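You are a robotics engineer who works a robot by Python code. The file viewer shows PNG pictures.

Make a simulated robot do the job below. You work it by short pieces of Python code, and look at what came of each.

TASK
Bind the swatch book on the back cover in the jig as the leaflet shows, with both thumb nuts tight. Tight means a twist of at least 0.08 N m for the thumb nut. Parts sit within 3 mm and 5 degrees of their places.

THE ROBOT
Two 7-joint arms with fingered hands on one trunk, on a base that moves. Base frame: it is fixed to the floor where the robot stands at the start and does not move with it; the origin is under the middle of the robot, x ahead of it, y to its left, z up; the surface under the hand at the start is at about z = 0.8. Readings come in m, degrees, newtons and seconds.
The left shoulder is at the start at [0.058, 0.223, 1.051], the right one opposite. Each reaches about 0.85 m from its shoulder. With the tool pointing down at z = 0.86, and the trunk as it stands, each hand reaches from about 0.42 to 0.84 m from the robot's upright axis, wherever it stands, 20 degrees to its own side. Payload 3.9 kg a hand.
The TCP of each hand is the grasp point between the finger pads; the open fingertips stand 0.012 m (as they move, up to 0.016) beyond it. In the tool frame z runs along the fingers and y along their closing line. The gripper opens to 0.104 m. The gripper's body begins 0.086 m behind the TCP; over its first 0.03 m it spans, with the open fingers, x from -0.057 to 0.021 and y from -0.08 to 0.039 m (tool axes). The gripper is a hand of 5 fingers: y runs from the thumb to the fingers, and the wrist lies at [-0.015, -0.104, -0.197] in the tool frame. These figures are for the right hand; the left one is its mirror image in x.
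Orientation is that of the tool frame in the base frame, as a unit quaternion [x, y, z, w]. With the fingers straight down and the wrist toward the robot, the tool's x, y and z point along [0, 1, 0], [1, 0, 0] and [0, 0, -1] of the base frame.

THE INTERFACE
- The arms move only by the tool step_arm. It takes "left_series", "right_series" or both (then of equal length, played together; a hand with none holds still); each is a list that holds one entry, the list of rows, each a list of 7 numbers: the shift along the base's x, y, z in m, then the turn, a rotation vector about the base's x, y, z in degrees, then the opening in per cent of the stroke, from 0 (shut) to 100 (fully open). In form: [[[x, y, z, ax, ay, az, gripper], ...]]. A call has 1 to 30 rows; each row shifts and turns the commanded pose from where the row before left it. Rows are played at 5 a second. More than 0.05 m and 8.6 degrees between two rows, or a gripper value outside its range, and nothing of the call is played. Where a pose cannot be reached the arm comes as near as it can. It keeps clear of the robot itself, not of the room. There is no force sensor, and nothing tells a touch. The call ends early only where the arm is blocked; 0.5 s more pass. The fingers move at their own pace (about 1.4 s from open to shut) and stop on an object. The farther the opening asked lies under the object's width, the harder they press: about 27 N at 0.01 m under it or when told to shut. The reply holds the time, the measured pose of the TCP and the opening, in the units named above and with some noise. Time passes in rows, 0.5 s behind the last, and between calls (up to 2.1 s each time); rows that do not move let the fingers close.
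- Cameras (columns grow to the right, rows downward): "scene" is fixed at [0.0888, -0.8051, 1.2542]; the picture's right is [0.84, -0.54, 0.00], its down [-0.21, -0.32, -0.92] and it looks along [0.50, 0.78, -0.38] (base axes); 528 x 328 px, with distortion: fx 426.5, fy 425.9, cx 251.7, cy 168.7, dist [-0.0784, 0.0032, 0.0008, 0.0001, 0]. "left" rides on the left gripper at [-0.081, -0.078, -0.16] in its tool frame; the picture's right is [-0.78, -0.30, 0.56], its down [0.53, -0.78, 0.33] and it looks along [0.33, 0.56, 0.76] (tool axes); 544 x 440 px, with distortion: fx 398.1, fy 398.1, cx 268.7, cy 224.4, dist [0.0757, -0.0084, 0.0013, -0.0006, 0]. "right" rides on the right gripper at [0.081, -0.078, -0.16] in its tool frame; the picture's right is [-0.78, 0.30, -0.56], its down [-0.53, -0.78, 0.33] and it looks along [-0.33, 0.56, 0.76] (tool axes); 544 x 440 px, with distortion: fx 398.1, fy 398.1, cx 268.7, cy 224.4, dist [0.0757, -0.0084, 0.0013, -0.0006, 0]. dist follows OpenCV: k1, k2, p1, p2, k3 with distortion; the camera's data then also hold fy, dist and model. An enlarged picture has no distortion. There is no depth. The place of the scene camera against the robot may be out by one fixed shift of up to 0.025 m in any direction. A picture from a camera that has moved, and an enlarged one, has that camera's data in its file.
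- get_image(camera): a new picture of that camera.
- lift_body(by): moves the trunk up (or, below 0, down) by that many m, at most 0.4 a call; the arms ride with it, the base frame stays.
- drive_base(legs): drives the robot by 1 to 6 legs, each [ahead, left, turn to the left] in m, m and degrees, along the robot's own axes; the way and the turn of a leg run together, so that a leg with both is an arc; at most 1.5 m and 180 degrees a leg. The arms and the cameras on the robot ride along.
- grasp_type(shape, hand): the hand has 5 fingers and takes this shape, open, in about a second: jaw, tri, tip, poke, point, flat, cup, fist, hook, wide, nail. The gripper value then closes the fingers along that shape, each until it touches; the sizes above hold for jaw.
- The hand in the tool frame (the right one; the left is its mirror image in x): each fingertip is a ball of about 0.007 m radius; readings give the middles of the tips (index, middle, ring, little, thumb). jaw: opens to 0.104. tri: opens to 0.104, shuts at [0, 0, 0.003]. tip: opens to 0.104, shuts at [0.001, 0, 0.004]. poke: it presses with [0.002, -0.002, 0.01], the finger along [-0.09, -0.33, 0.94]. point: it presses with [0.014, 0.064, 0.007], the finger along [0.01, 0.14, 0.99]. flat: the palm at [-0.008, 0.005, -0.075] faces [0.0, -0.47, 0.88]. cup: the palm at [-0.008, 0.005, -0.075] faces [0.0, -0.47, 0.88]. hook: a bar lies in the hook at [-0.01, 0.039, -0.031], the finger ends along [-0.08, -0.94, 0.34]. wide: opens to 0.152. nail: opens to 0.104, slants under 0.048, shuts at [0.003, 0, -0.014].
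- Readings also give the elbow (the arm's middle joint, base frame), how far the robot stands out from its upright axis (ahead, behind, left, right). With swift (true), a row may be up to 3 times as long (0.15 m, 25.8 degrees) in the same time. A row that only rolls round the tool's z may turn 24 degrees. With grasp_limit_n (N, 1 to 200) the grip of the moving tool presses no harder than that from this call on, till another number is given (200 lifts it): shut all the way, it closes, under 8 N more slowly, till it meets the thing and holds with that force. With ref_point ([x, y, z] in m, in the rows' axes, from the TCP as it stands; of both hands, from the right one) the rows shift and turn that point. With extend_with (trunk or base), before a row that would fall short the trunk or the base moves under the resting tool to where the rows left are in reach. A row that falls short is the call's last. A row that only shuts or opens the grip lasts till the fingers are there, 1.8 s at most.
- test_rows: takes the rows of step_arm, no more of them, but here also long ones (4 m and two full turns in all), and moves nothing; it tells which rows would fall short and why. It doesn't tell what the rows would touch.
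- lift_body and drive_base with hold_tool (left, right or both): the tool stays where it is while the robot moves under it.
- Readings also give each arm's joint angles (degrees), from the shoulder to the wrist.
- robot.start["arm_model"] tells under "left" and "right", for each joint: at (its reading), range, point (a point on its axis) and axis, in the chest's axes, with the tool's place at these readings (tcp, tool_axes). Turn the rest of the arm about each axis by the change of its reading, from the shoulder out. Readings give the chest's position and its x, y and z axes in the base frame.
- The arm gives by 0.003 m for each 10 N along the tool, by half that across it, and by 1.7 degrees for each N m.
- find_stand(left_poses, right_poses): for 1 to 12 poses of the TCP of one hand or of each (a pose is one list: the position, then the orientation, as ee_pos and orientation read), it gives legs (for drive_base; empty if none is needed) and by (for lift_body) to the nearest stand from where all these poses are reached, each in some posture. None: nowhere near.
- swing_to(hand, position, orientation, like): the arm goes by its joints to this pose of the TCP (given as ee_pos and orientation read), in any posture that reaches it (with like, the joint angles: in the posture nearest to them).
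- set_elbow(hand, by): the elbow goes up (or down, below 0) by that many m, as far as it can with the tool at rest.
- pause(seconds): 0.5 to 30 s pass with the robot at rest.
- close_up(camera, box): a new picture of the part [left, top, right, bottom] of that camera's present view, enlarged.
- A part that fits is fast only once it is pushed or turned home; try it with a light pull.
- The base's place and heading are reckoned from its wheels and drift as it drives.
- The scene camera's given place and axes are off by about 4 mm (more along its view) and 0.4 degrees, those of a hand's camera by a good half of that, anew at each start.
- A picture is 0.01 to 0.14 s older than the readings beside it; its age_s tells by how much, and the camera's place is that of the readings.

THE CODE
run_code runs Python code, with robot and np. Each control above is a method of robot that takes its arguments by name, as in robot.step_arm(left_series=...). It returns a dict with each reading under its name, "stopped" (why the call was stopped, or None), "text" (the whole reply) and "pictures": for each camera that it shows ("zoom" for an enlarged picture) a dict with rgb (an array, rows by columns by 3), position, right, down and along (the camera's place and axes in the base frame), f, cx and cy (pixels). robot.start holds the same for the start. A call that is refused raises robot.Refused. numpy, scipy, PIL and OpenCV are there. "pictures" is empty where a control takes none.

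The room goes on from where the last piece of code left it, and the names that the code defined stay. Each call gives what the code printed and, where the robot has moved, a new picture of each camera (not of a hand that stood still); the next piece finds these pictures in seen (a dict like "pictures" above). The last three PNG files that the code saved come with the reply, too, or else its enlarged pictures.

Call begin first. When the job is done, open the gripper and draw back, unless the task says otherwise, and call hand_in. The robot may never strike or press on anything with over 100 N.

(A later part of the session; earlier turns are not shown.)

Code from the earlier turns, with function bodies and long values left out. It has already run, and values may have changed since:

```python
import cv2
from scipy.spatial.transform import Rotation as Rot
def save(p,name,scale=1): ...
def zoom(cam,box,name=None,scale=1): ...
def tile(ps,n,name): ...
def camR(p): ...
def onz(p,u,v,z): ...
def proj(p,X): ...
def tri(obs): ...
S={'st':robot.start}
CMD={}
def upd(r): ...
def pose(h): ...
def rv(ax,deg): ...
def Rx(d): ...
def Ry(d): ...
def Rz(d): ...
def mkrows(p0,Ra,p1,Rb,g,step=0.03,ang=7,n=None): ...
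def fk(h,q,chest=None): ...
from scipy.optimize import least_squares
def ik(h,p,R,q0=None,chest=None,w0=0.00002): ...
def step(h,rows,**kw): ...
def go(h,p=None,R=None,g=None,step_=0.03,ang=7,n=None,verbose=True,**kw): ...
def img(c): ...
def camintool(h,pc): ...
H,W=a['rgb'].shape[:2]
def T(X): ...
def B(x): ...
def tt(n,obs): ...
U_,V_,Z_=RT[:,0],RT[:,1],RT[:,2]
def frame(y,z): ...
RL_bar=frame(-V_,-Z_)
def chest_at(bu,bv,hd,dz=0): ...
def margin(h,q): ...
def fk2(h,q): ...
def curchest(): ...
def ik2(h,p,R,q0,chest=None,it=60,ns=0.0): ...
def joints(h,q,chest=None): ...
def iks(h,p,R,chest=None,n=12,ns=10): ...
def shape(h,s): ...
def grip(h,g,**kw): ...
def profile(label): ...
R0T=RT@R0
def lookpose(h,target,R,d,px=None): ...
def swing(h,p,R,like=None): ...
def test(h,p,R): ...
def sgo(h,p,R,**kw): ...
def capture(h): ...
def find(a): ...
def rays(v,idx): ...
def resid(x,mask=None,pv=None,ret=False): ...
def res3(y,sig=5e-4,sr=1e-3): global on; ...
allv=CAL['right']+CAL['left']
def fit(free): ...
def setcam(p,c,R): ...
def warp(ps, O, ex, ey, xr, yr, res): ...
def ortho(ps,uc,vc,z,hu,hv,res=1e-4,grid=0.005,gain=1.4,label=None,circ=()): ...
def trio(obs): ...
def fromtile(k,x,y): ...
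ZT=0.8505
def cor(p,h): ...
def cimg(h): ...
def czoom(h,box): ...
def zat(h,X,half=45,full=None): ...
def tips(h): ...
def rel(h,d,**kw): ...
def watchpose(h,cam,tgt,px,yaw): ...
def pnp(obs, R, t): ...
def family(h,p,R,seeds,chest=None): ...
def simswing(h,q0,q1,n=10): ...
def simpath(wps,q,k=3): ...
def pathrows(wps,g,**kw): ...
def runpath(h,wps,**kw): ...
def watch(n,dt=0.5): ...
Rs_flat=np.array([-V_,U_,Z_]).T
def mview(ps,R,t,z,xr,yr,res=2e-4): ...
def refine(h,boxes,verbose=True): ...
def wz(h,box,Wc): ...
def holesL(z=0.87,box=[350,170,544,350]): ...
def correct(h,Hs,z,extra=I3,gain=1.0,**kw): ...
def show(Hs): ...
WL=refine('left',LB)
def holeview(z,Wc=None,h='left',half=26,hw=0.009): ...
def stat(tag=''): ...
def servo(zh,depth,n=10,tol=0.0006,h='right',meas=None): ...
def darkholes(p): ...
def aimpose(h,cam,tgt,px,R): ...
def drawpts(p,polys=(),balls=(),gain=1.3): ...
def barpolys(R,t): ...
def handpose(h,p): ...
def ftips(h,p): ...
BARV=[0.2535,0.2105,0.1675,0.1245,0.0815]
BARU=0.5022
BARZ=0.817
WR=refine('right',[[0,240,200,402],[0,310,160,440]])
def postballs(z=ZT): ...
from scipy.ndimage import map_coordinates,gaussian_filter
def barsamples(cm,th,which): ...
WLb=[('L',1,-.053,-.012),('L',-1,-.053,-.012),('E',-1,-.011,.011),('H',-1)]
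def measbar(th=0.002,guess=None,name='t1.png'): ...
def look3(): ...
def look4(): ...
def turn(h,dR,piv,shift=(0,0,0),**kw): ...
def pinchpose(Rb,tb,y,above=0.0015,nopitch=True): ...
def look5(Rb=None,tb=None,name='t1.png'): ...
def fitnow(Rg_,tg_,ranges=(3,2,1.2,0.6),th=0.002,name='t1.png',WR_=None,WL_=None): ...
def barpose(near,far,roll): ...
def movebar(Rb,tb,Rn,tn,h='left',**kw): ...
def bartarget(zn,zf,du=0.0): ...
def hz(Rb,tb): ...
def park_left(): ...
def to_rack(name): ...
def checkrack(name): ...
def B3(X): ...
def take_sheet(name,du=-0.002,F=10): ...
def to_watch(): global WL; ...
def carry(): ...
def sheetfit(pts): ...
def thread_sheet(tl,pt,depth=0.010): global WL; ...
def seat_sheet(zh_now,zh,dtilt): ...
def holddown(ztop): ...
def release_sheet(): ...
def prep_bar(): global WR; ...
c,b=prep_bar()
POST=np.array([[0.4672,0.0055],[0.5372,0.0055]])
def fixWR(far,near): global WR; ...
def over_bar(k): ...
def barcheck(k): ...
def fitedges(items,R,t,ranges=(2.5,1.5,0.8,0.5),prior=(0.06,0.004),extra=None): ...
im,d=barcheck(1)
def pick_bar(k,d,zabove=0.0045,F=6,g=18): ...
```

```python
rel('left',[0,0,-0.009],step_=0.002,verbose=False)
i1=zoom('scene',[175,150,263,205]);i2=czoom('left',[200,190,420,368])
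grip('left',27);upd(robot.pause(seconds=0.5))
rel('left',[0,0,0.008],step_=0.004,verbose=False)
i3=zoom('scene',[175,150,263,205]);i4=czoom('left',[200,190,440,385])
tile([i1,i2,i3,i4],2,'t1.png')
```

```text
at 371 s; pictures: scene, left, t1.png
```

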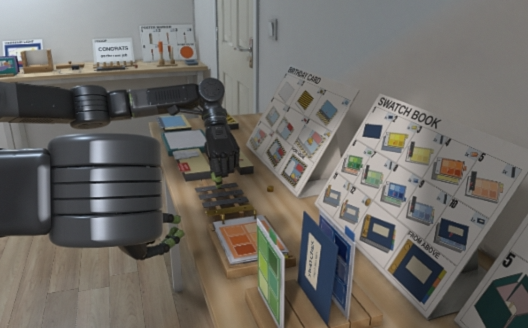

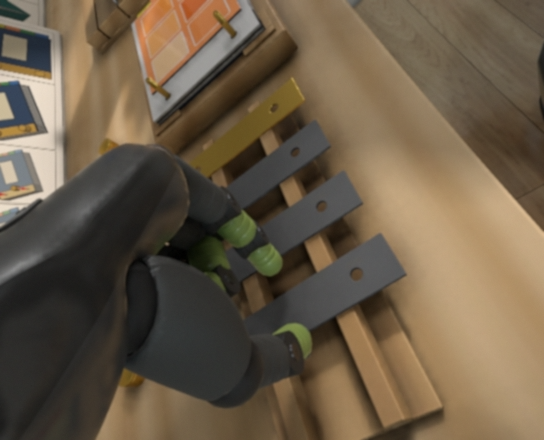

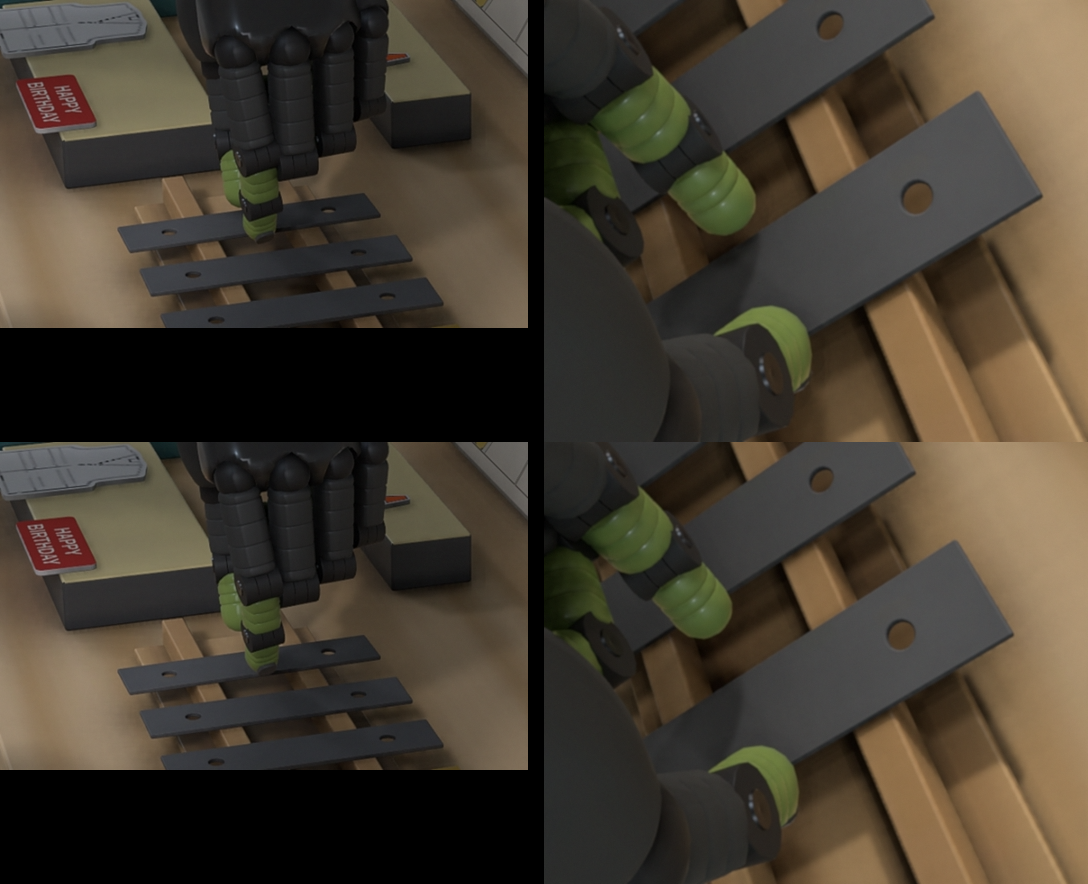

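```python
BARP={}
def barcheck(k,free=False):
    l=czoom('left',[200,190,420,368]);R0_,t0=BARP.get(k,(Rs_flat,B([BARU,BARV[k],BARZ])))
    R,t,e=fitedges([(l,lambda c:barsamples(c,0.002,WLb))],R0_,t0,ranges=(4,2.5,1.5,0.8,0.5) if free else (2.5,1.5,0.8,0.5),prior=(np.array([0.002,0.002,0.04]),np.array([0.003,0.003,0.0003])))
    hp,hR=handpose('left',l);ft=ftips('left',l)[[0,4]];yaw=np.degrees(Rot.from_matrix(R@Rs_flat.T).as_rotvec()[2])
    print('fit',e,'bar',T(t).round(4),'yaw',yaw.round(1),'hand rel bar',(T(hp-t)*1e3).round(1),'tips',(T(ft-t)*1e3).round(1).tolist())
    BARP[k]=(Rz(yaw)@Rs_flat,np.r_[t[:2],BARZ])
    return drawpts(l,barpolys(R,t),[(x,0.007) for x in ft]),hp-t
BARP[1]=(Rz(-1)@Rs_flat,B([BARU,BARV[1]+0.002,BARZ]))
im,d=barcheck(1,True);save(im,'t1.png');print(T(CMD['left'][0]))
```

```text
fit (59, 0.118) bar [0.5009 0.2117 0.8169] yaw 1.6 hand rel bar [ 0.2 -2.7 19.1] tips [[-0.5, -23.4, 15.2], [-0.3, 17.9, 16.4]]
[0.5007 0.2093 0.8355]
at 371 s; pictures: t1.png
```

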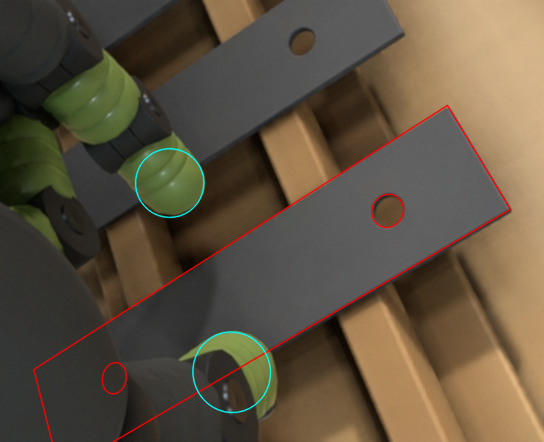

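```python
def pick_bar(k,d,zabove=0.0032,F=6,g=18):
    dd=T(d);p,R=CMD['left'];Rn=BARP[k][0]@Rs_flat.T@rv(U_,-2)@RL_bar
    go('left',p+B([-dd[0],0.0002-dd[1],-0.005]),Rn,g=27,verbose=False)
    p,R=CMD['left'];go('left',np.r_[p[:2],BARZ+zabove],R,step_=0.003,verbose=False);upd(robot.pause(seconds=0.5))
    i1,d=barcheck(k)
    dd=T(d)
    if abs(dd[0])>0.0008 or abs(dd[1])>0.001: rel('left',[-dd[0]*0.7,-dd[1]*0.7,0],verbose=False)
    grip('left',g,grasp_limit_n=F);r=upd(robot.pause(seconds=1.0));print(r['left_opening'],r['left_fingertips'][0],r['left_fingertips'][4])
    i2,d=barcheck(k)
    rel('left',[0,0,0.005],step_=0.002,verbose=False);upd(robot.pause(seconds=1.0));print(S['st']['left_opening'])
    tile([i1,i2,czoom('left',[200,190,420,368]),zoom('scene',[175,150,263,205])],2,'t1.png')
pick_bar(1,d)
```

```text
fit (58, 0.146) bar [0.5006 0.2124 0.8169] yaw 1.8 hand rel bar [ 0.4 -0.5  4.2] tips [[0.3, -21.3, 0.9], [-0.7, 20.0, 0.9]]
0.021 [-0.0001, 0.0165, 0.0045] [-0.0004, -0.0183, 0.0033]
fit (58, 0.06) bar [0.5004 0.2114 0.8169] yaw 1.7 hand rel bar [0.3 0.6 3.9] tips [[0.7, -16.1, -0.1], [-0.6, 18.7, 0.1]]
0.021
at 378 s; pictures: scene, left, t1.png
```

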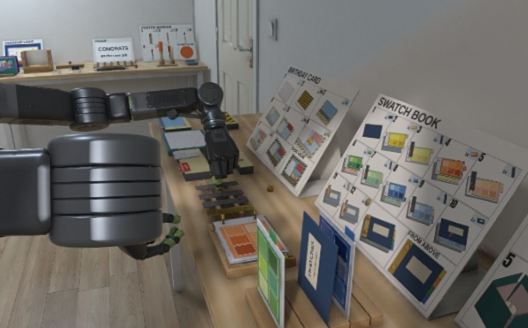

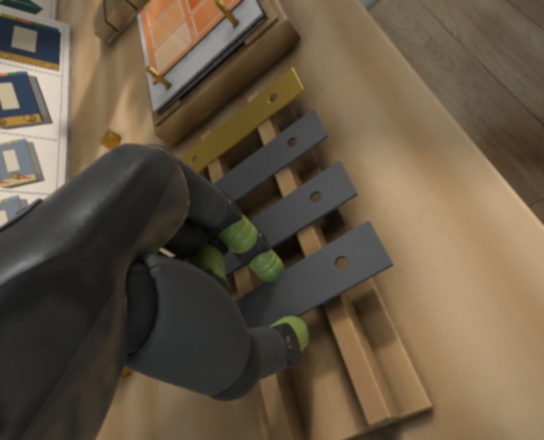

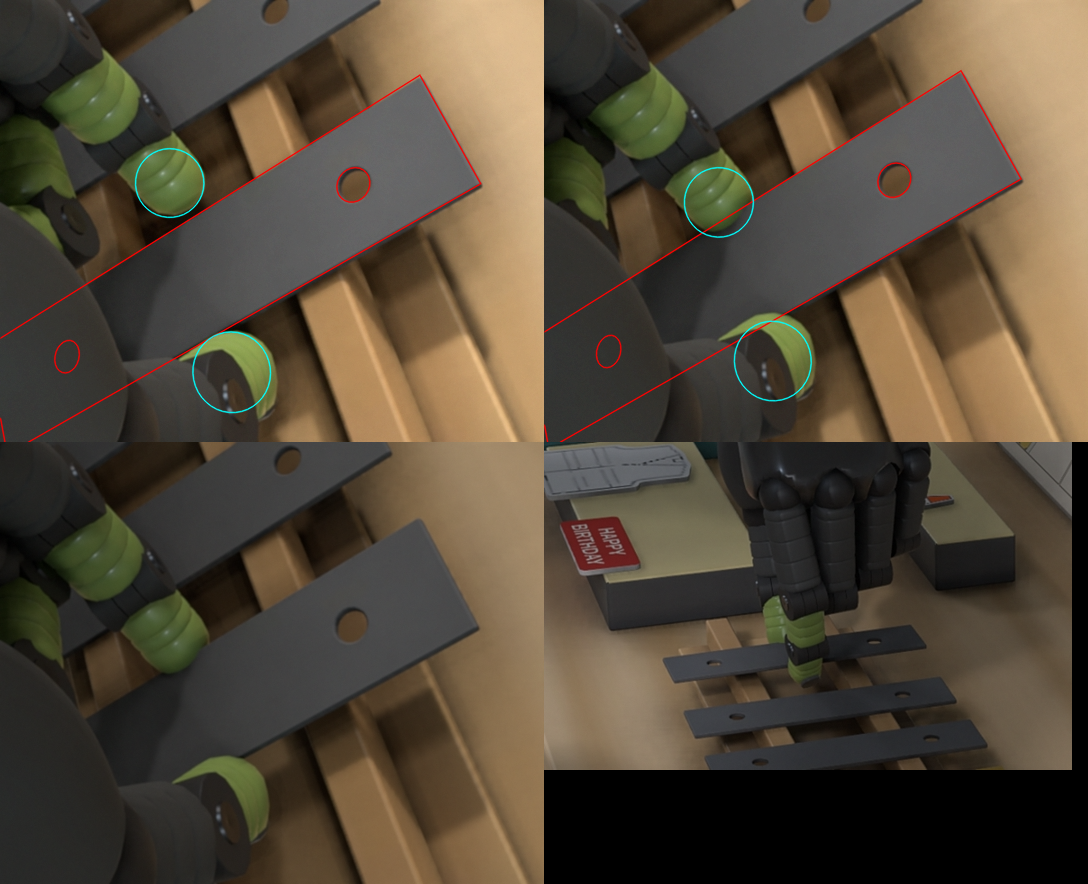

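```python
WRb=[('L',1,-.053,0.003),('L',1,0.044,0.054),('L',-1,-.053,-.012),('E',-1,-.011,.011),('E',1,0.003,.011)]
BS={}
def mb(name=None,th=0.002):
    l=czoom('left',[220,200,420,362]);r1=wz('right',[75,285,165,358],WR);r2=wz('right',[135,285,235,366],WR)
    hp,hR=handpose('left',l);G=BS['G'];R,t=hR@G[0],hp+hR@G[1]
    fr=lambda c:barsamples(c,th,WRb)
    R,t,e=fitedges([(l,lambda c:barsamples(c,th,WLb)),(r1,fr),(r2,fr)],R,t,ranges=(2.5,1.5,0.8,0.5),prior=(0.08,0.003))
    BS['G']=(hR.T@R,hR.T@(t-hp));BS['R'],BS['t']=R,t
    Hs=np.array([T(t+R@[0,y,-th/2]) for y in(-.035,.035)]);Rt=T(R.T)
    print('fit',e,'roll %.1f pitch %.1f'%(-np.degrees(np.arcsin(Rt[0,2])),-np.degrees(np.arcsin(Rt[1,2]))),'err',((Hs[:,:2]-POST)*1e3).round(2).tolist(),'z',Hs[:,2].round(4),'open',S['st']['left_opening'])
    ims=[drawpts(x,barpolys(R,t),postballs(),gain=1.5) for x in (r1,r2,l)]
    if name: tile(ims+hz(R,t),3,name)
    BS['ims']=ims
    return Hs
def bar_to(z,gain=1.0,level=True):
    R,t=BS['R'],BS['t'];Rn,tn=barpose([*POST[0],z],[*POST[1],z],0)
    w=Rot.from_matrix(Rn@R.T).as_rotvec()*gain
    if not level: w=np.array([0,0,w[2]])
    tn=np.r_[t[:2]+gain*(tn-t)[:2],tn[2]]
    movebar(R,t,Rot.from_rotvec(w).as_matrix()@R,tn,step_=0.003,ang=1.5);upd(robot.pause(seconds=0.5))
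def carry_bar(k):
    l=czoom('left',[220,200,420,362]);hp,hR=handpose('left',l);Rb_,tb_=BARP[k]
    BS['G']=(hR.T@Rb_,hR.T@(np.r_[tb_[:2],hp[2]-0.0037]-hp))
    p,R=CMD['left'];go('left',np.r_[p[:2],0.875],R,step_=0.01,verbose=False)
    Rn=rv(U_,-2)@RL_bar
    go('left',B([BARU-0.0005,0.0058,0.875]),Rn,step_=0.015,verbose=False)
    go('left',B([BARU-0.0005,0.0058,0.863]),Rn,step_=0.006,verbose=False);upd(robot.pause(seconds=0.5))
carry_bar(1)
Hs=mb();bar_to(0.8545);Hs=mb('t1.png')
```

```text
fit (138, 0.05) roll 0.4 pitch -1.0 err [[0.14, -0.74], [0.11, -2.16]] z [0.8593 0.8604] open 0.0206
fit (143, 0.058) roll -0.3 pitch 0.0 err [[0.04, 0.79], [0.03, 0.17]] z [0.8546 0.8546] open 0.0197
at 387 s; pictures: scene, left, t1.png
```

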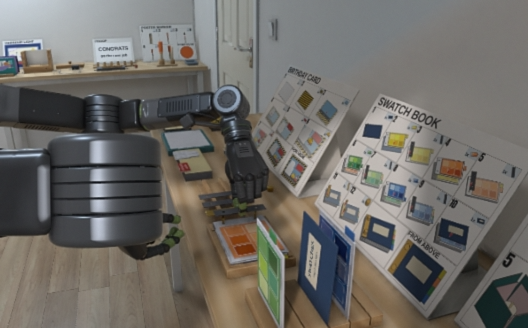

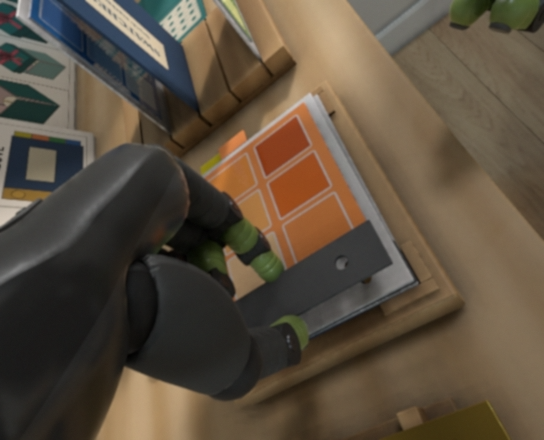

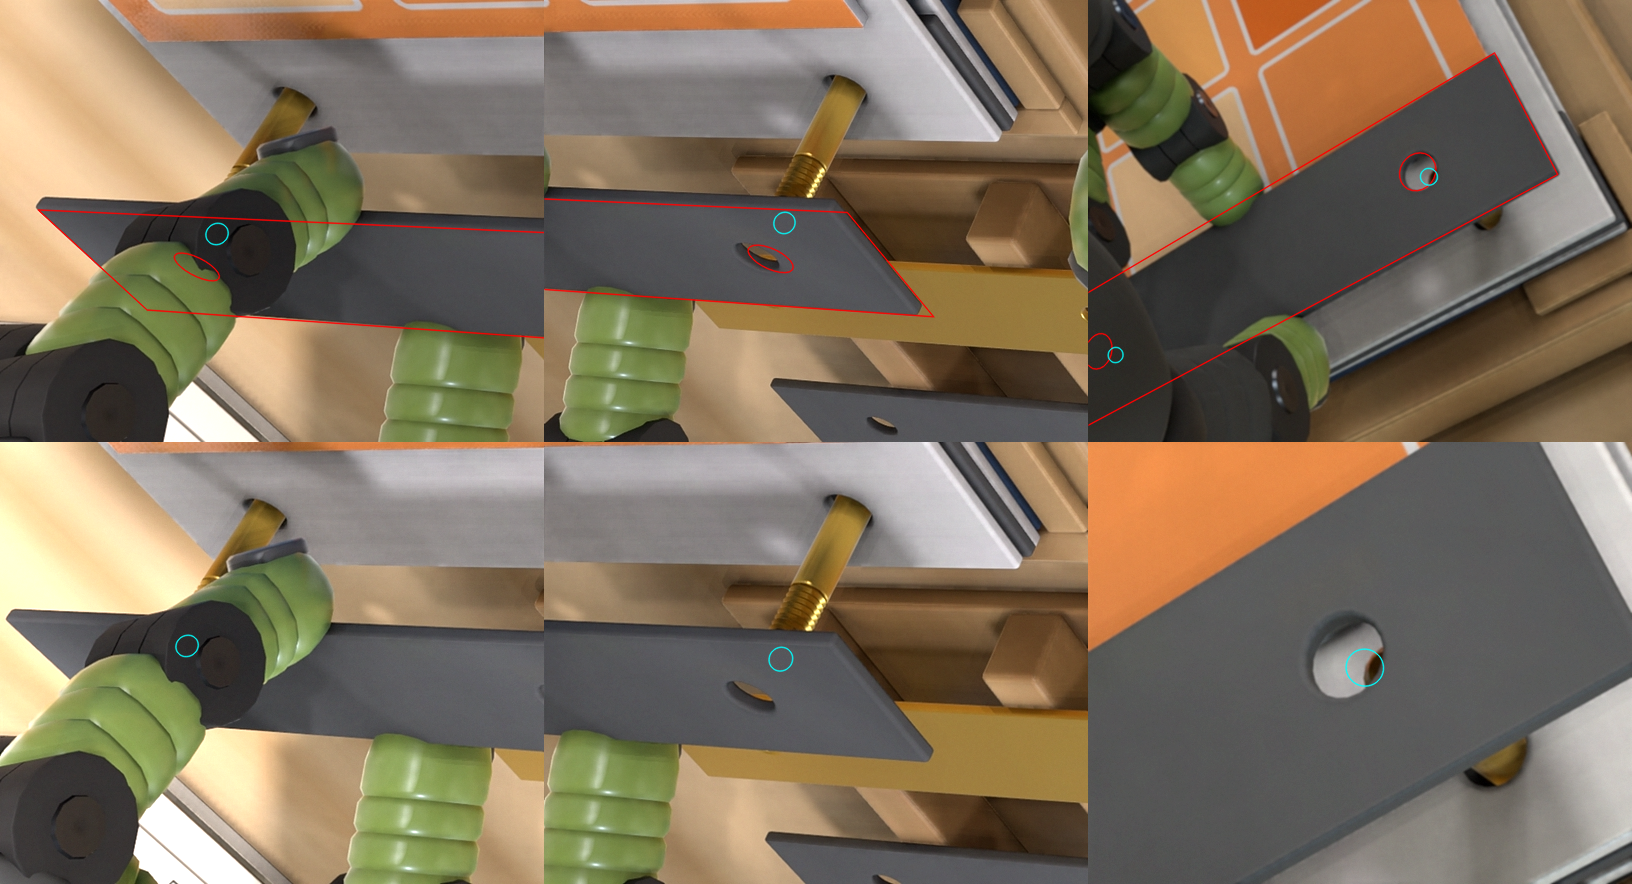

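```python
l=czoom('left',[340,220,480,334])
ims=[ortho(allv[i]['cz'],0.452,0.018,0.8228,0.022,0.016,res=1e-4,label=str(i)) for i in [6,8,13,14,17]]+[ortho(l,0.452,0.018,0.8228,0.022,0.016,res=1e-4,label='now')]
tile(ims,3,'t1.png')
```

```text
at 387 s; pictures: t1.png
```

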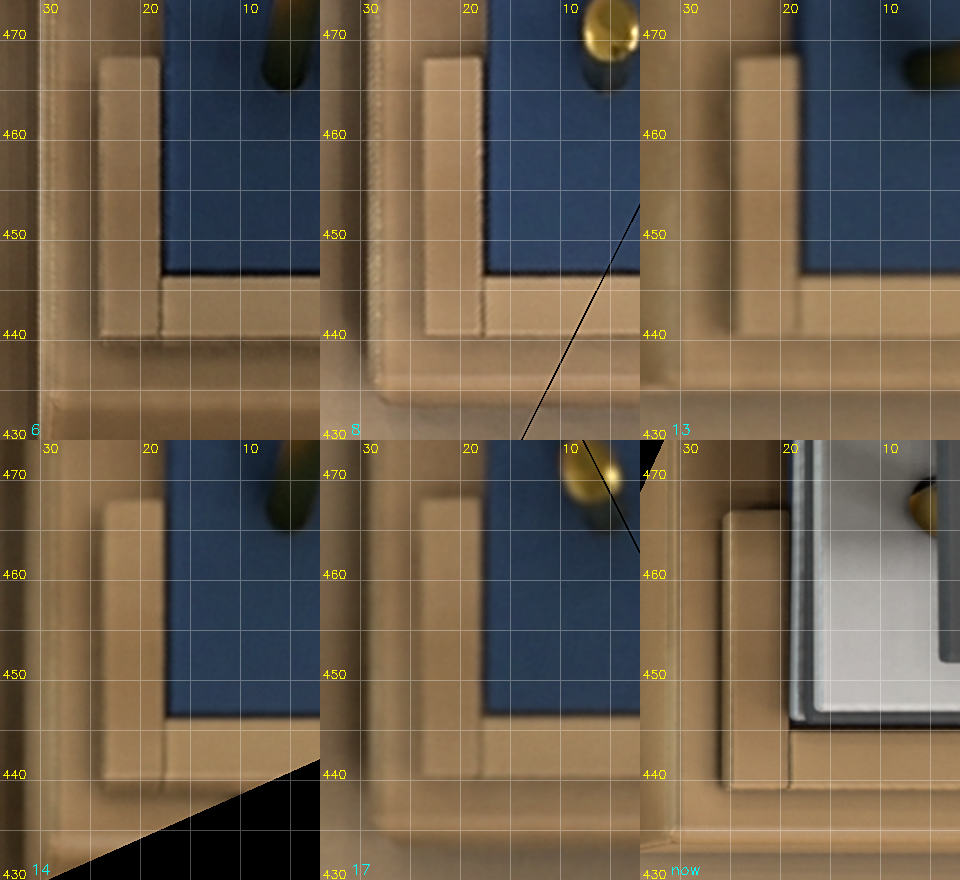

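```python
def stopgrad(p):
    im=warp(p,B([0.452,0.018,0.8228]),-V_,-U_,(-0.016,0.016),(-0.022,0.022),1e-4).astype(np.float32).mean(2)
    im=np.log(cv2.GaussianBlur(im,(0,0),1.2)+8);return np.dstack([cv2.Sobel(im,cv2.CV_32F,1,0),cv2.Sobel(im,cv2.CV_32F,0,1)])
g0=stopgrad(setcam(l,l['position']+B([0.0012,-0.0012,0]),camR(l)))
MK=np.zeros(g0.shape[:2],np.float32)
def px(u,v): return int(round((0.474-u)/1e-4)),int(round((0.034-v)/1e-4))
for (u0,v0),(u1,v1) in [((0.4695,0.026),(0.439,0.0195)),((0.4452,0.026),(0.4388,0.008))]:
    a_,b_=px(u0,v0),px(u1,v1);MK[a_[0]:b_[0],a_[1]:b_[1]]=1
TPL=(np.clip(g0,-.5,.5)*MK[...,None])[30:-30,30:-30].astype(np.float32)
def regleft(verbose=True):
    p=czoom('left',[340,220,480,334]);g=np.clip(stopgrad(p),-.5,.5).astype(np.float32)
    m=cv2.matchTemplate(g,TPL,cv2.TM_CCORR);y,x=np.unravel_index(m.argmax(),m.shape)
    d=B([(y-30)*1e-4,(x-30)*1e-4,0])
    if verbose: print('reg',(T(d)*1e3).round(1)[:2],round(float(m.max()/(TPL**2).sum()),2),end=' ')
    return d
def mb(name=None,th=0.002):
    d=regleft()
    l=czoom('left',[220,200,420,362]);l=setcam(l,l['position']+d,camR(l));r1=wz('right',[75,285,165,358],WR);r2=wz('right',[135,285,235,366],WR)
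    hp,hR=handpose('left',l);G=BS['G'];R,t=hR@G[0],hp+hR@G[1]
    fr=lambda c:barsamples(c,th,WRb)
    R,t,e=fitedges([(l,lambda c:barsamples(c,th,WLb)),(r1,fr),(r2,fr)],R,t,ranges=(2.5,1.5,0.8,0.5),prior=(0.08,0.003))
    BS['G']=(hR.T@R,hR.T@(t-hp));BS['R'],BS['t']=R,t
    Hs=np.array([T(t+R@[0,y,-th/2]) for y in(-.035,.035)]);Rt=T(R.T)
    print('fit',e,'roll %.1f pitch %.1f'%(-np.degrees(np.arcsin(Rt[0,2])),-np.degrees(np.arcsin(Rt[1,2]))),'err',((Hs[:,:2]-POST)*1e3).round(2).tolist(),'z',Hs[:,2].round(4),'open',S['st']['left_opening'])
    ims=[drawpts(x,barpolys(R,t),postballs(),gain=1.5) for x in (r1,r2,l)]
    if name:
        a=zat('left',B([*POST[0],ZT]));a=setcam(a,a['position']+d,camR(a))
        tile(ims+[drawpts(r1,gain=1.6),zoom('scene',[200,178,288,233]),drawpts(a,[],postballs(),gain=1.7)],3,name)
    BS['ims']=ims
    return Hs
Hs=mb('t1.png')
```

```text
reg [ 1.2 -1.2] 1.0 fit (151, 0.055) roll -0.6 pitch 0.8 err [[1.16, -0.31], [1.15, 0.32]] z [0.8553 0.8543] open 0.0197
at 387 s; pictures: t1.png
```

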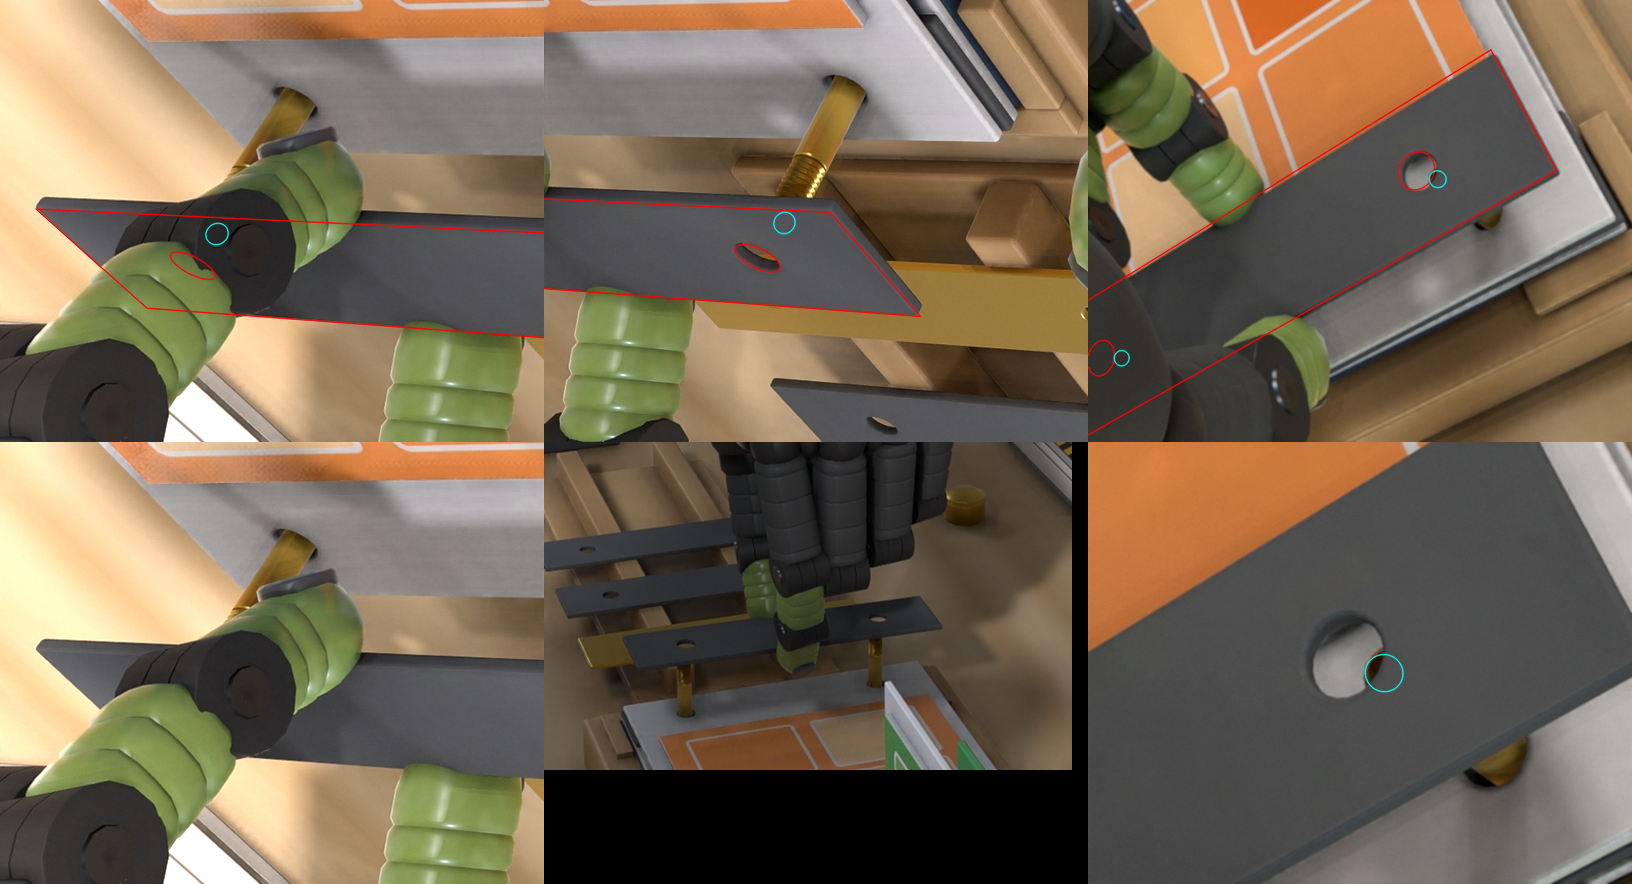

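```python
_bs=barsamples
def barsamples(cm,th,which):
    out=[]
    for m,d in _bs(cm,th,which):
        m=m.copy()
        if abs(abs(m[0])-0.012)<1e-6: m[0]*=0.01185/0.012;m[2]=-0.00015 if m[2]==0 else -th+0.00015
        elif abs(abs(m[1])-0.055)<1e-6: m[1]*=0.05485/0.055;m[2]=-0.00015 if m[2]==0 else -th+0.00015
        out.append((m,d))
    return out
def insert_bar(tol=0.0005,zend=0.8455):
    Hs=mb()
    for i in range(6):
        if np.linalg.norm(Hs[:,:2]-POST,axis=1).max()<tol and Hs[:,2].max()<0.8538: break
        bar_to(0.8528,0.8);Hs=mb()
    else: print('not centred');mb('t1.png');return False
    while Hs[:,2].max()>zend:
        z0=Hs[:,2].copy();e=(POST-Hs[:,:2]).mean(0)*0.5
        rel('left',[e[0],e[1],-0.0015],n=2,verbose=False);upd(robot.pause(seconds=0.5));Hs=mb()
        if abs(Hs[0,2]-Hs[1,2])>0.0022: print('uneven');mb('t1.png');return False
        BS['n']=BS.get('n',0)+1
        if BS['n']>8: break
    BS['n']=0;mb('t1.png');return True
BS['n']=0;insert_bar()
```

```text
reg [ 1.2 -1.2] 1.0 fit (154, 0.046) roll 0.7 pitch 0.4 err [[1.0, -0.1], [1.0, 0.04]] z [0.8551 0.8546] open 0.0197
reg [ 1.1 -0.7] 0.98 fit (149, 0.049) roll -0.7 pitch 0.1 err [[-0.03, -0.12], [-0.03, 0.44]] z [0.8521 0.8521] open 0.0212
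reg [-0.9 -0.3] 0.94 fit (148, 0.048) roll -1.5 pitch 0.6 err [[0.62, 0.91], [0.61, 0.09]] z [0.8512 0.8504] open 0.0196
reg [ 1.  -1.1] 0.95 fit (147, 0.065) roll -1.2 pitch -0.7 err [[-0.61, 0.4], [-0.61, 0.44]] z [0.8497 0.8506] open 0.0201
reg [ 0.6 -1.3] 0.96 fit (144, 0.059) roll 0.1 pitch -0.4 err [[-0.79, -0.1], [-0.8, -0.23]] z [0.8484 0.849 ] open 0.0195
reg [ 0.8 -0.9] 0.96 fit (146, 0.052) roll 0.6 pitch -0.1 err [[-0.13, 0.14], [-0.13, 0.37]] z [0.8471 0.8473] open 0.0206
reg [ 0.5 -0.8] 0.98 fit (141, 0.041) roll -1.6 pitch 0.2 err [[-0.19, -0.24], [-0.19, -0.27]] z [0.8455 0.8453] open 0.0192
reg [ 0.5 -0.8] 0.98 fit (139, 0.037) roll -1.6 pitch 0.2 err [[-0.19, -0.24], [-0.19, -0.28]] z [0.8455 0.8453] open 0.0192
at 395 s; pictures: scene, left, t1.png
```

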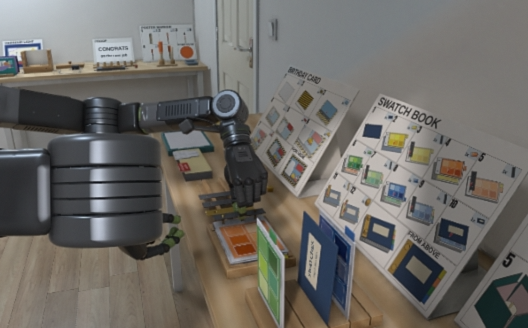

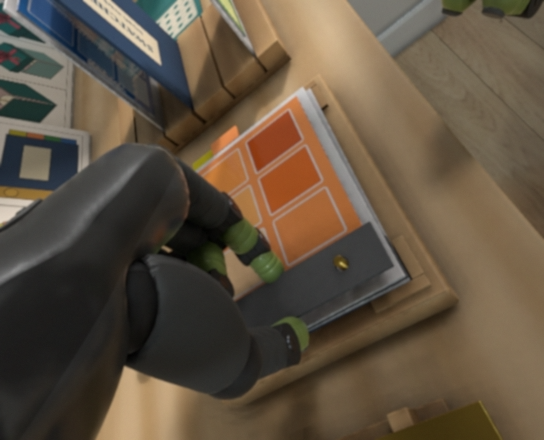

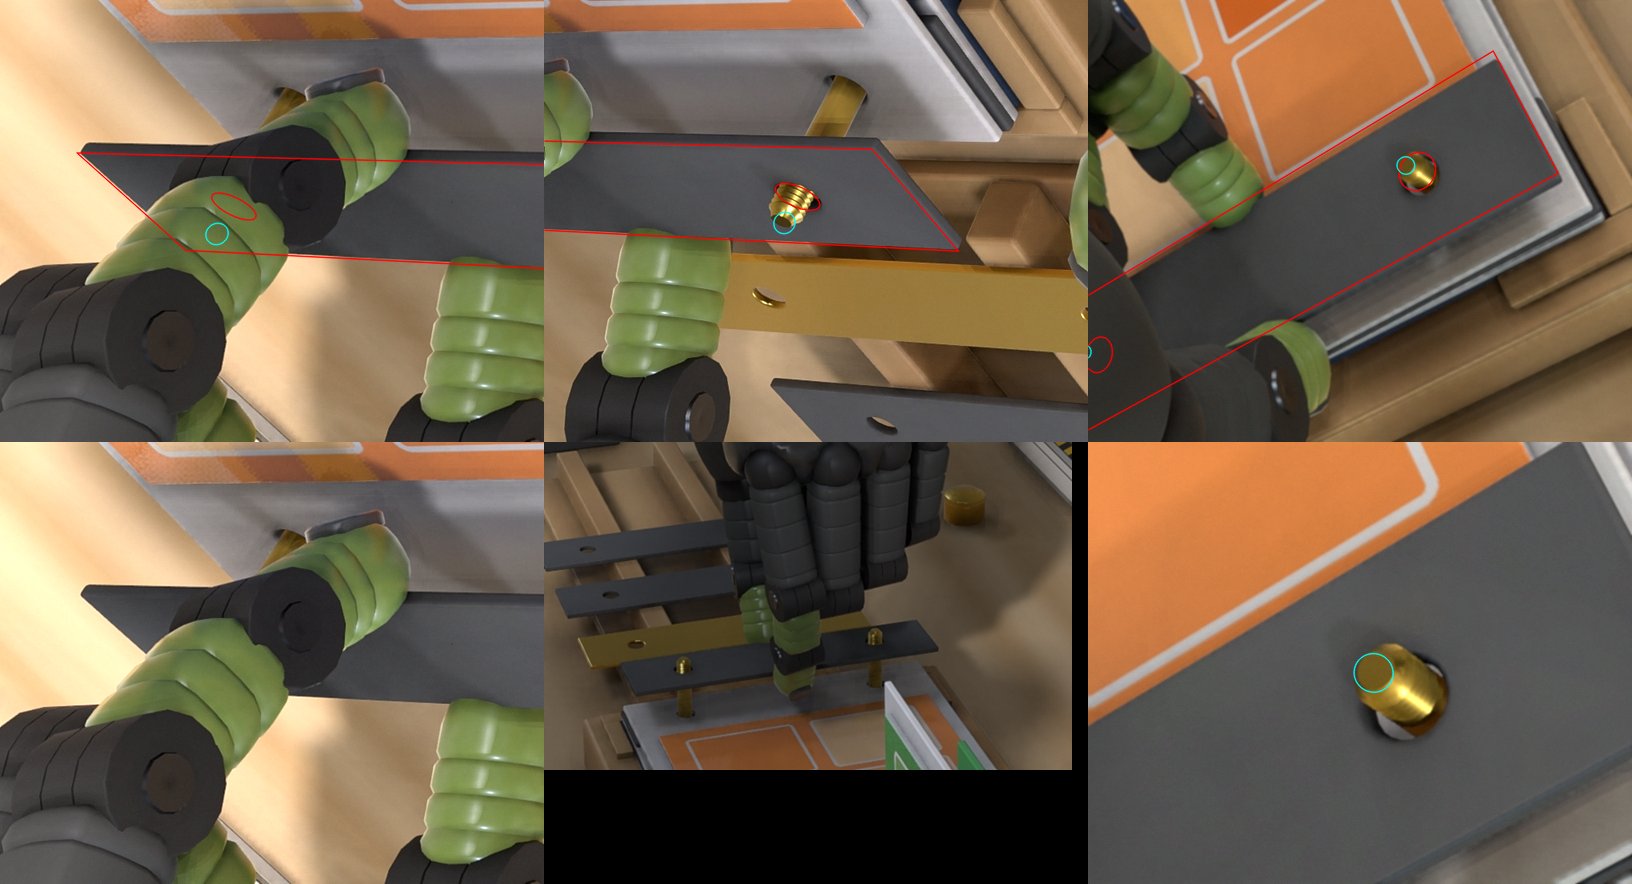

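```python
def drop_bar(d):
    if d: rel('left',[0,0,-d],step_=0.0015,verbose=False)
    i1=zoom('scene',[200,178,288,233])
    grip('left',32);upd(robot.pause(seconds=0.5))
    rel('left',[0,0,0.04],step_=0.008,verbose=False)
    return [i1,zoom('scene',[200,178,288,233]),wz('right',[70,270,250,416],WR)]
ims=drop_bar(0.004)
park_left()
to_rack('green')
tile(ims+[checkrack('green')],2,'t1.png')
```

```text
left at [0.5579 0.0401 1.0039] err [-0.0011 -0.0013  0.0046] [-0.2  0.1  0.1] open 0.0323 q [95.9, 37.5, -66.6, 65.4, 74.5, -91.9, 25.7]
[ 0.4671 -0.358   0.9441] [ 0.0011  0.0018 -0.0006] [38.8, 58.6, -32.5, 82.3, 141.6, -44.5, 3.4]
hand [ 0.4671 -0.359   0.9441] cmd [ 0.4665 -0.36    0.9447] tips [[0.4797, -0.3542, 0.9517], [0.4803, -0.3561, 0.9346], [0.4523, -0.3563, 0.9441]]
at 415 s; pictures: scene, right, left, t1.png
```

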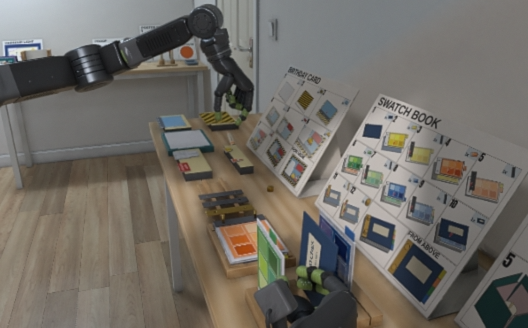

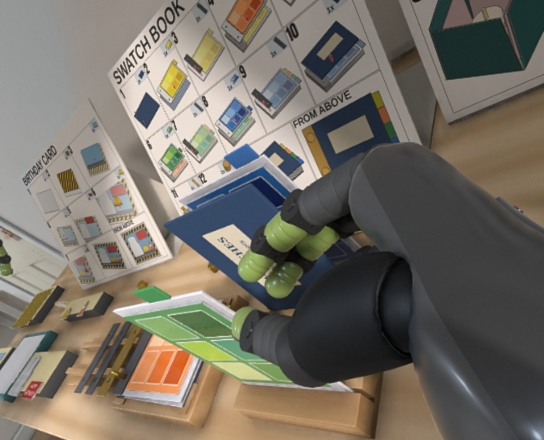

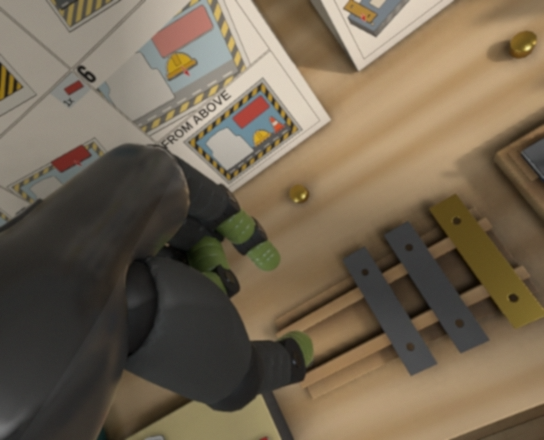

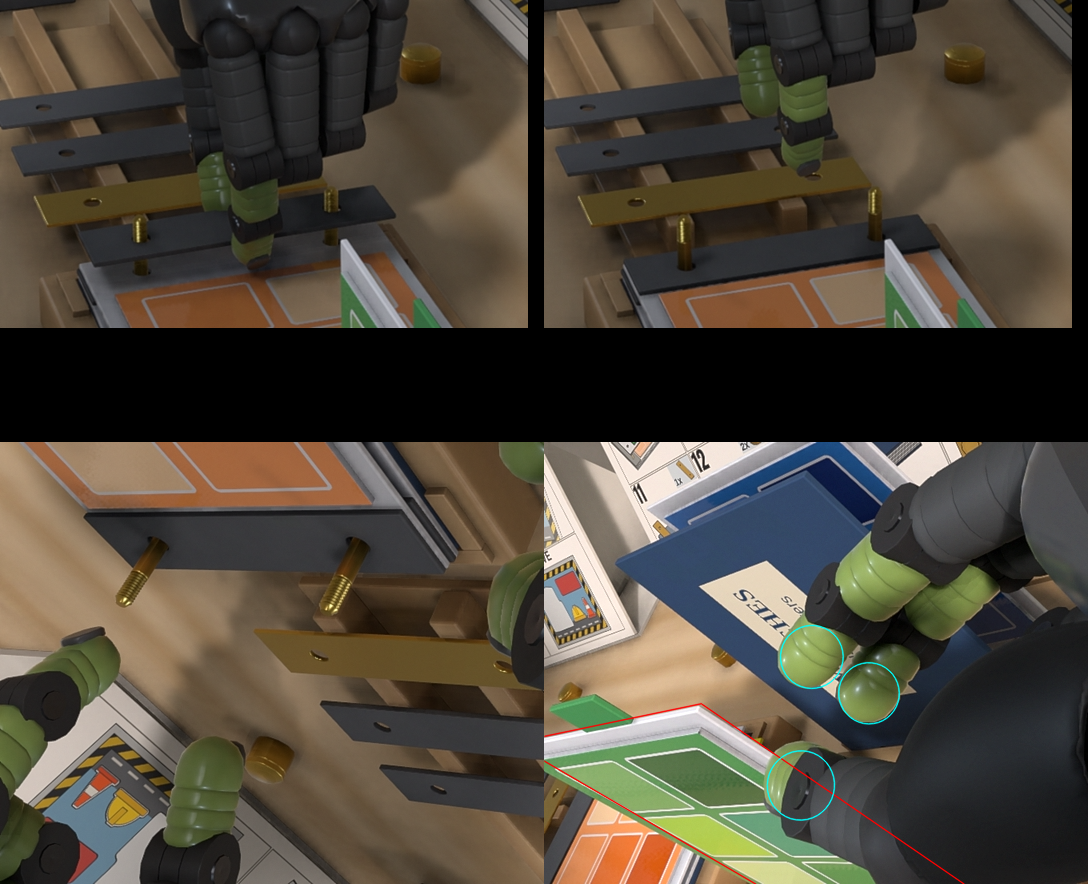

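```python
take_sheet('green',du=-0.0015)
rel('right',[0,0,0.18],step_=0.012)
to_watch()
tile(holeview(ZT)+[wz('left',[330,120,544,400],WL)],3,'t2.png')
```

```text
right at [ 0.3717 -0.4221  0.938 ] err [0.0013 0.0019 0.0013] [ 0.2 -0.2  0.3] open 0.0087 q [39.0, 56.2, -35.3, 87.8, 137.2, -37.5, 6.9]
hand [ 0.4677 -0.3125  0.9367] cmd [ 0.4675 -0.3137  0.9367] tips [[0.4804, -0.3076, 0.9443], [0.4809, -0.3096, 0.9272], [0.4529, -0.3097, 0.9367]]
0.0 [[0.0092, 0.0072, 0.0052], [-0.0091, 0.0082, 0.0043], [-0.0241, -0.0071, -0.0638], [-0.0358, -0.0069, -0.0698], [-0.0012, -0.0074, 0.0032]]
hand [ 0.4677 -0.3126  0.9365] cmd [ 0.4675 -0.3137  0.9367] tips [[0.4749, -0.3058, 0.9447], [0.4759, -0.3099, 0.9268], [0.4603, -0.3097, 0.9348]]
right at [ 0.3716 -0.4214  1.1477] err [0.0012 0.0026 0.001 ] [ 0.2 -0.   0.2] open 0.0 q [69.0, 63.1, -42.2, 93.3, 125.4, -43.3, 41.5]
left at [ 0.532  -0.055   0.9417] err [-0.0011  0.0002  0.0024] [ 0.   0.  -0.2] open 0.0323 q [89.5, 29.9, -68.3, 70.9, 69.2, -87.8, 37.9]
refine left 109 [-0.25 -0.71  0.99] [ 0.059  0.005 -0.054] 0.26
at 427 s; pictures: scene, right, left, t1.png, t2.png
```

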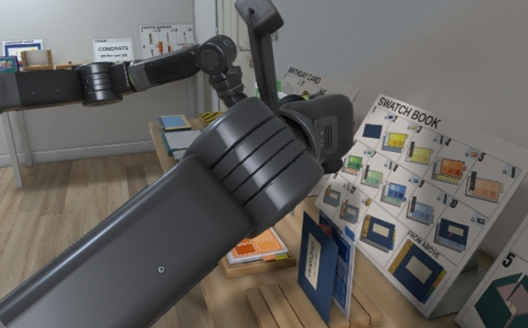

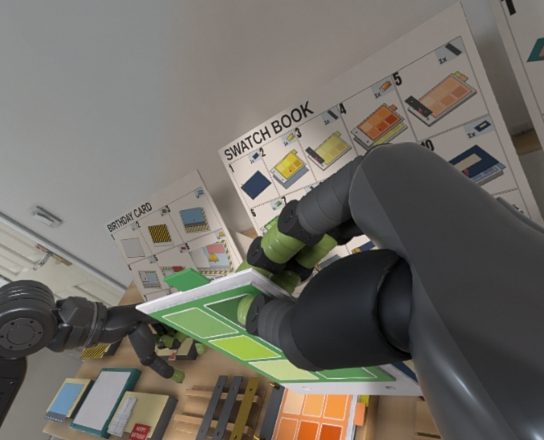

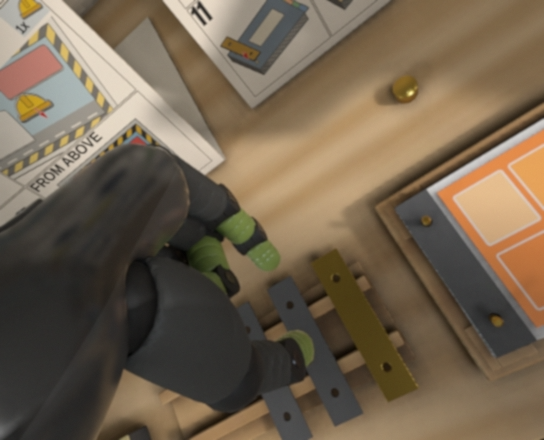

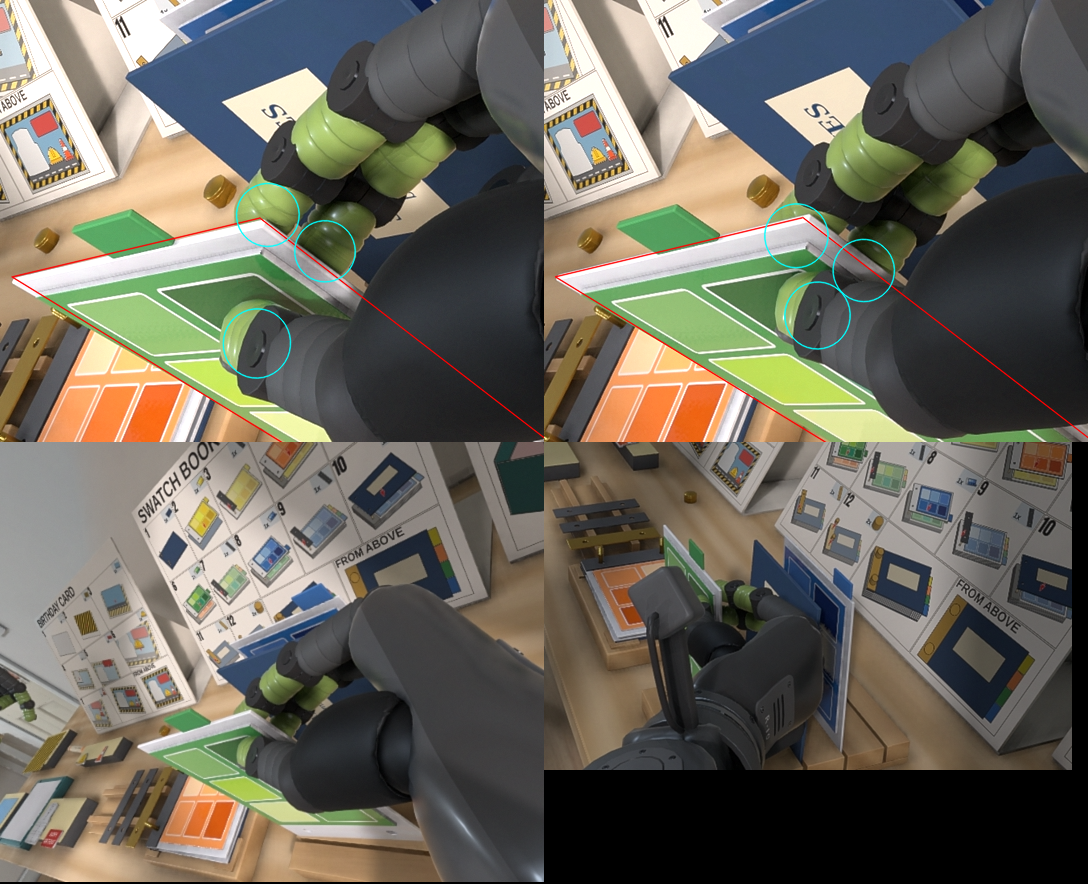

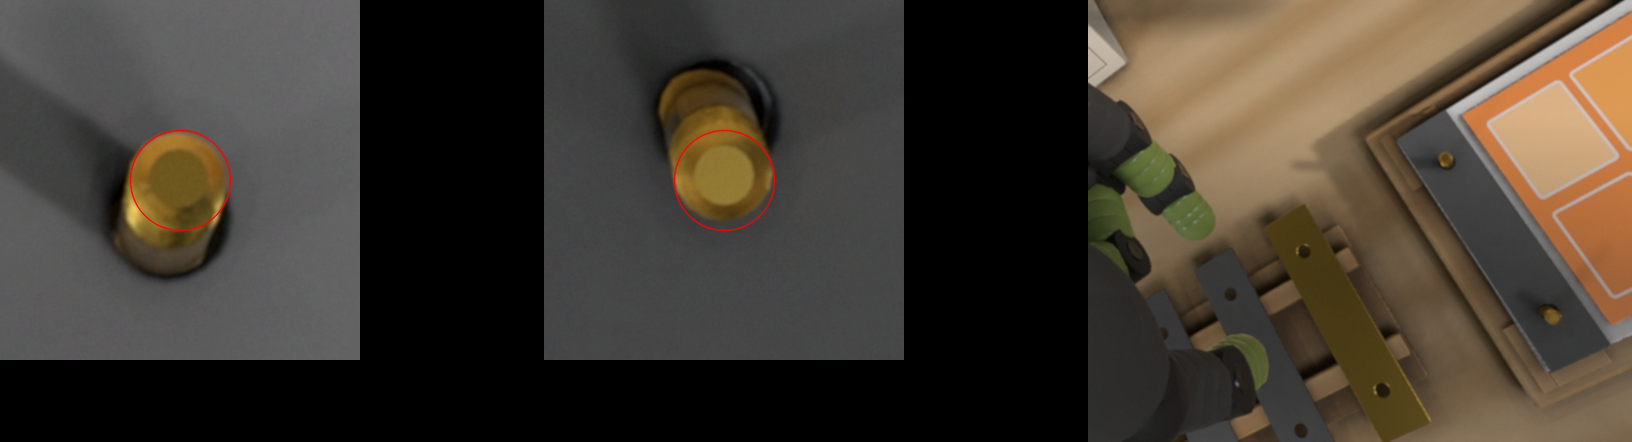

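```python
POST=np.array([[0.4674,0.0055],[0.5374,0.0056]])
carry()
Hs,p=holesL(0.9);show(Hs)
a=czoom('right',[120,250,330,420]);a2=czoom('right',[270,300,440,438])
tile([a,a2,p],3,'t1.png')
```

```text
left at [0.5582 0.0409 0.9812] err [-0.0008 -0.0005  0.0019] [-0.   0.  -0.3] open 0.0323 q [92.7, 38.3, -65.8, 66.7, 73.3, -90.2, 25.7]
[ 0.4551 -0.1097  0.9263] [-0.0005  0.0015  0.0013] [100.0, 18.6, -109.1, 114.8, 34.0, -82.6, -87.1]
left at [ 0.535  -0.0555  0.941 ] err [ 0.0019 -0.0003  0.0017] [-0.   0.  -0.3] open 0.0323 q [89.9, 29.8, -69.2, 70.3, 69.6, -87.3, 37.8]
refine left 110 [0.26 0.82 0.61] [-0.023  0.003  0.008] 0.24
err mm [[-4.28, -3.06], [-4.28, -3.66]] z [0.8901 0.8901]
at 443 s; pictures: scene, right, t1.png
```

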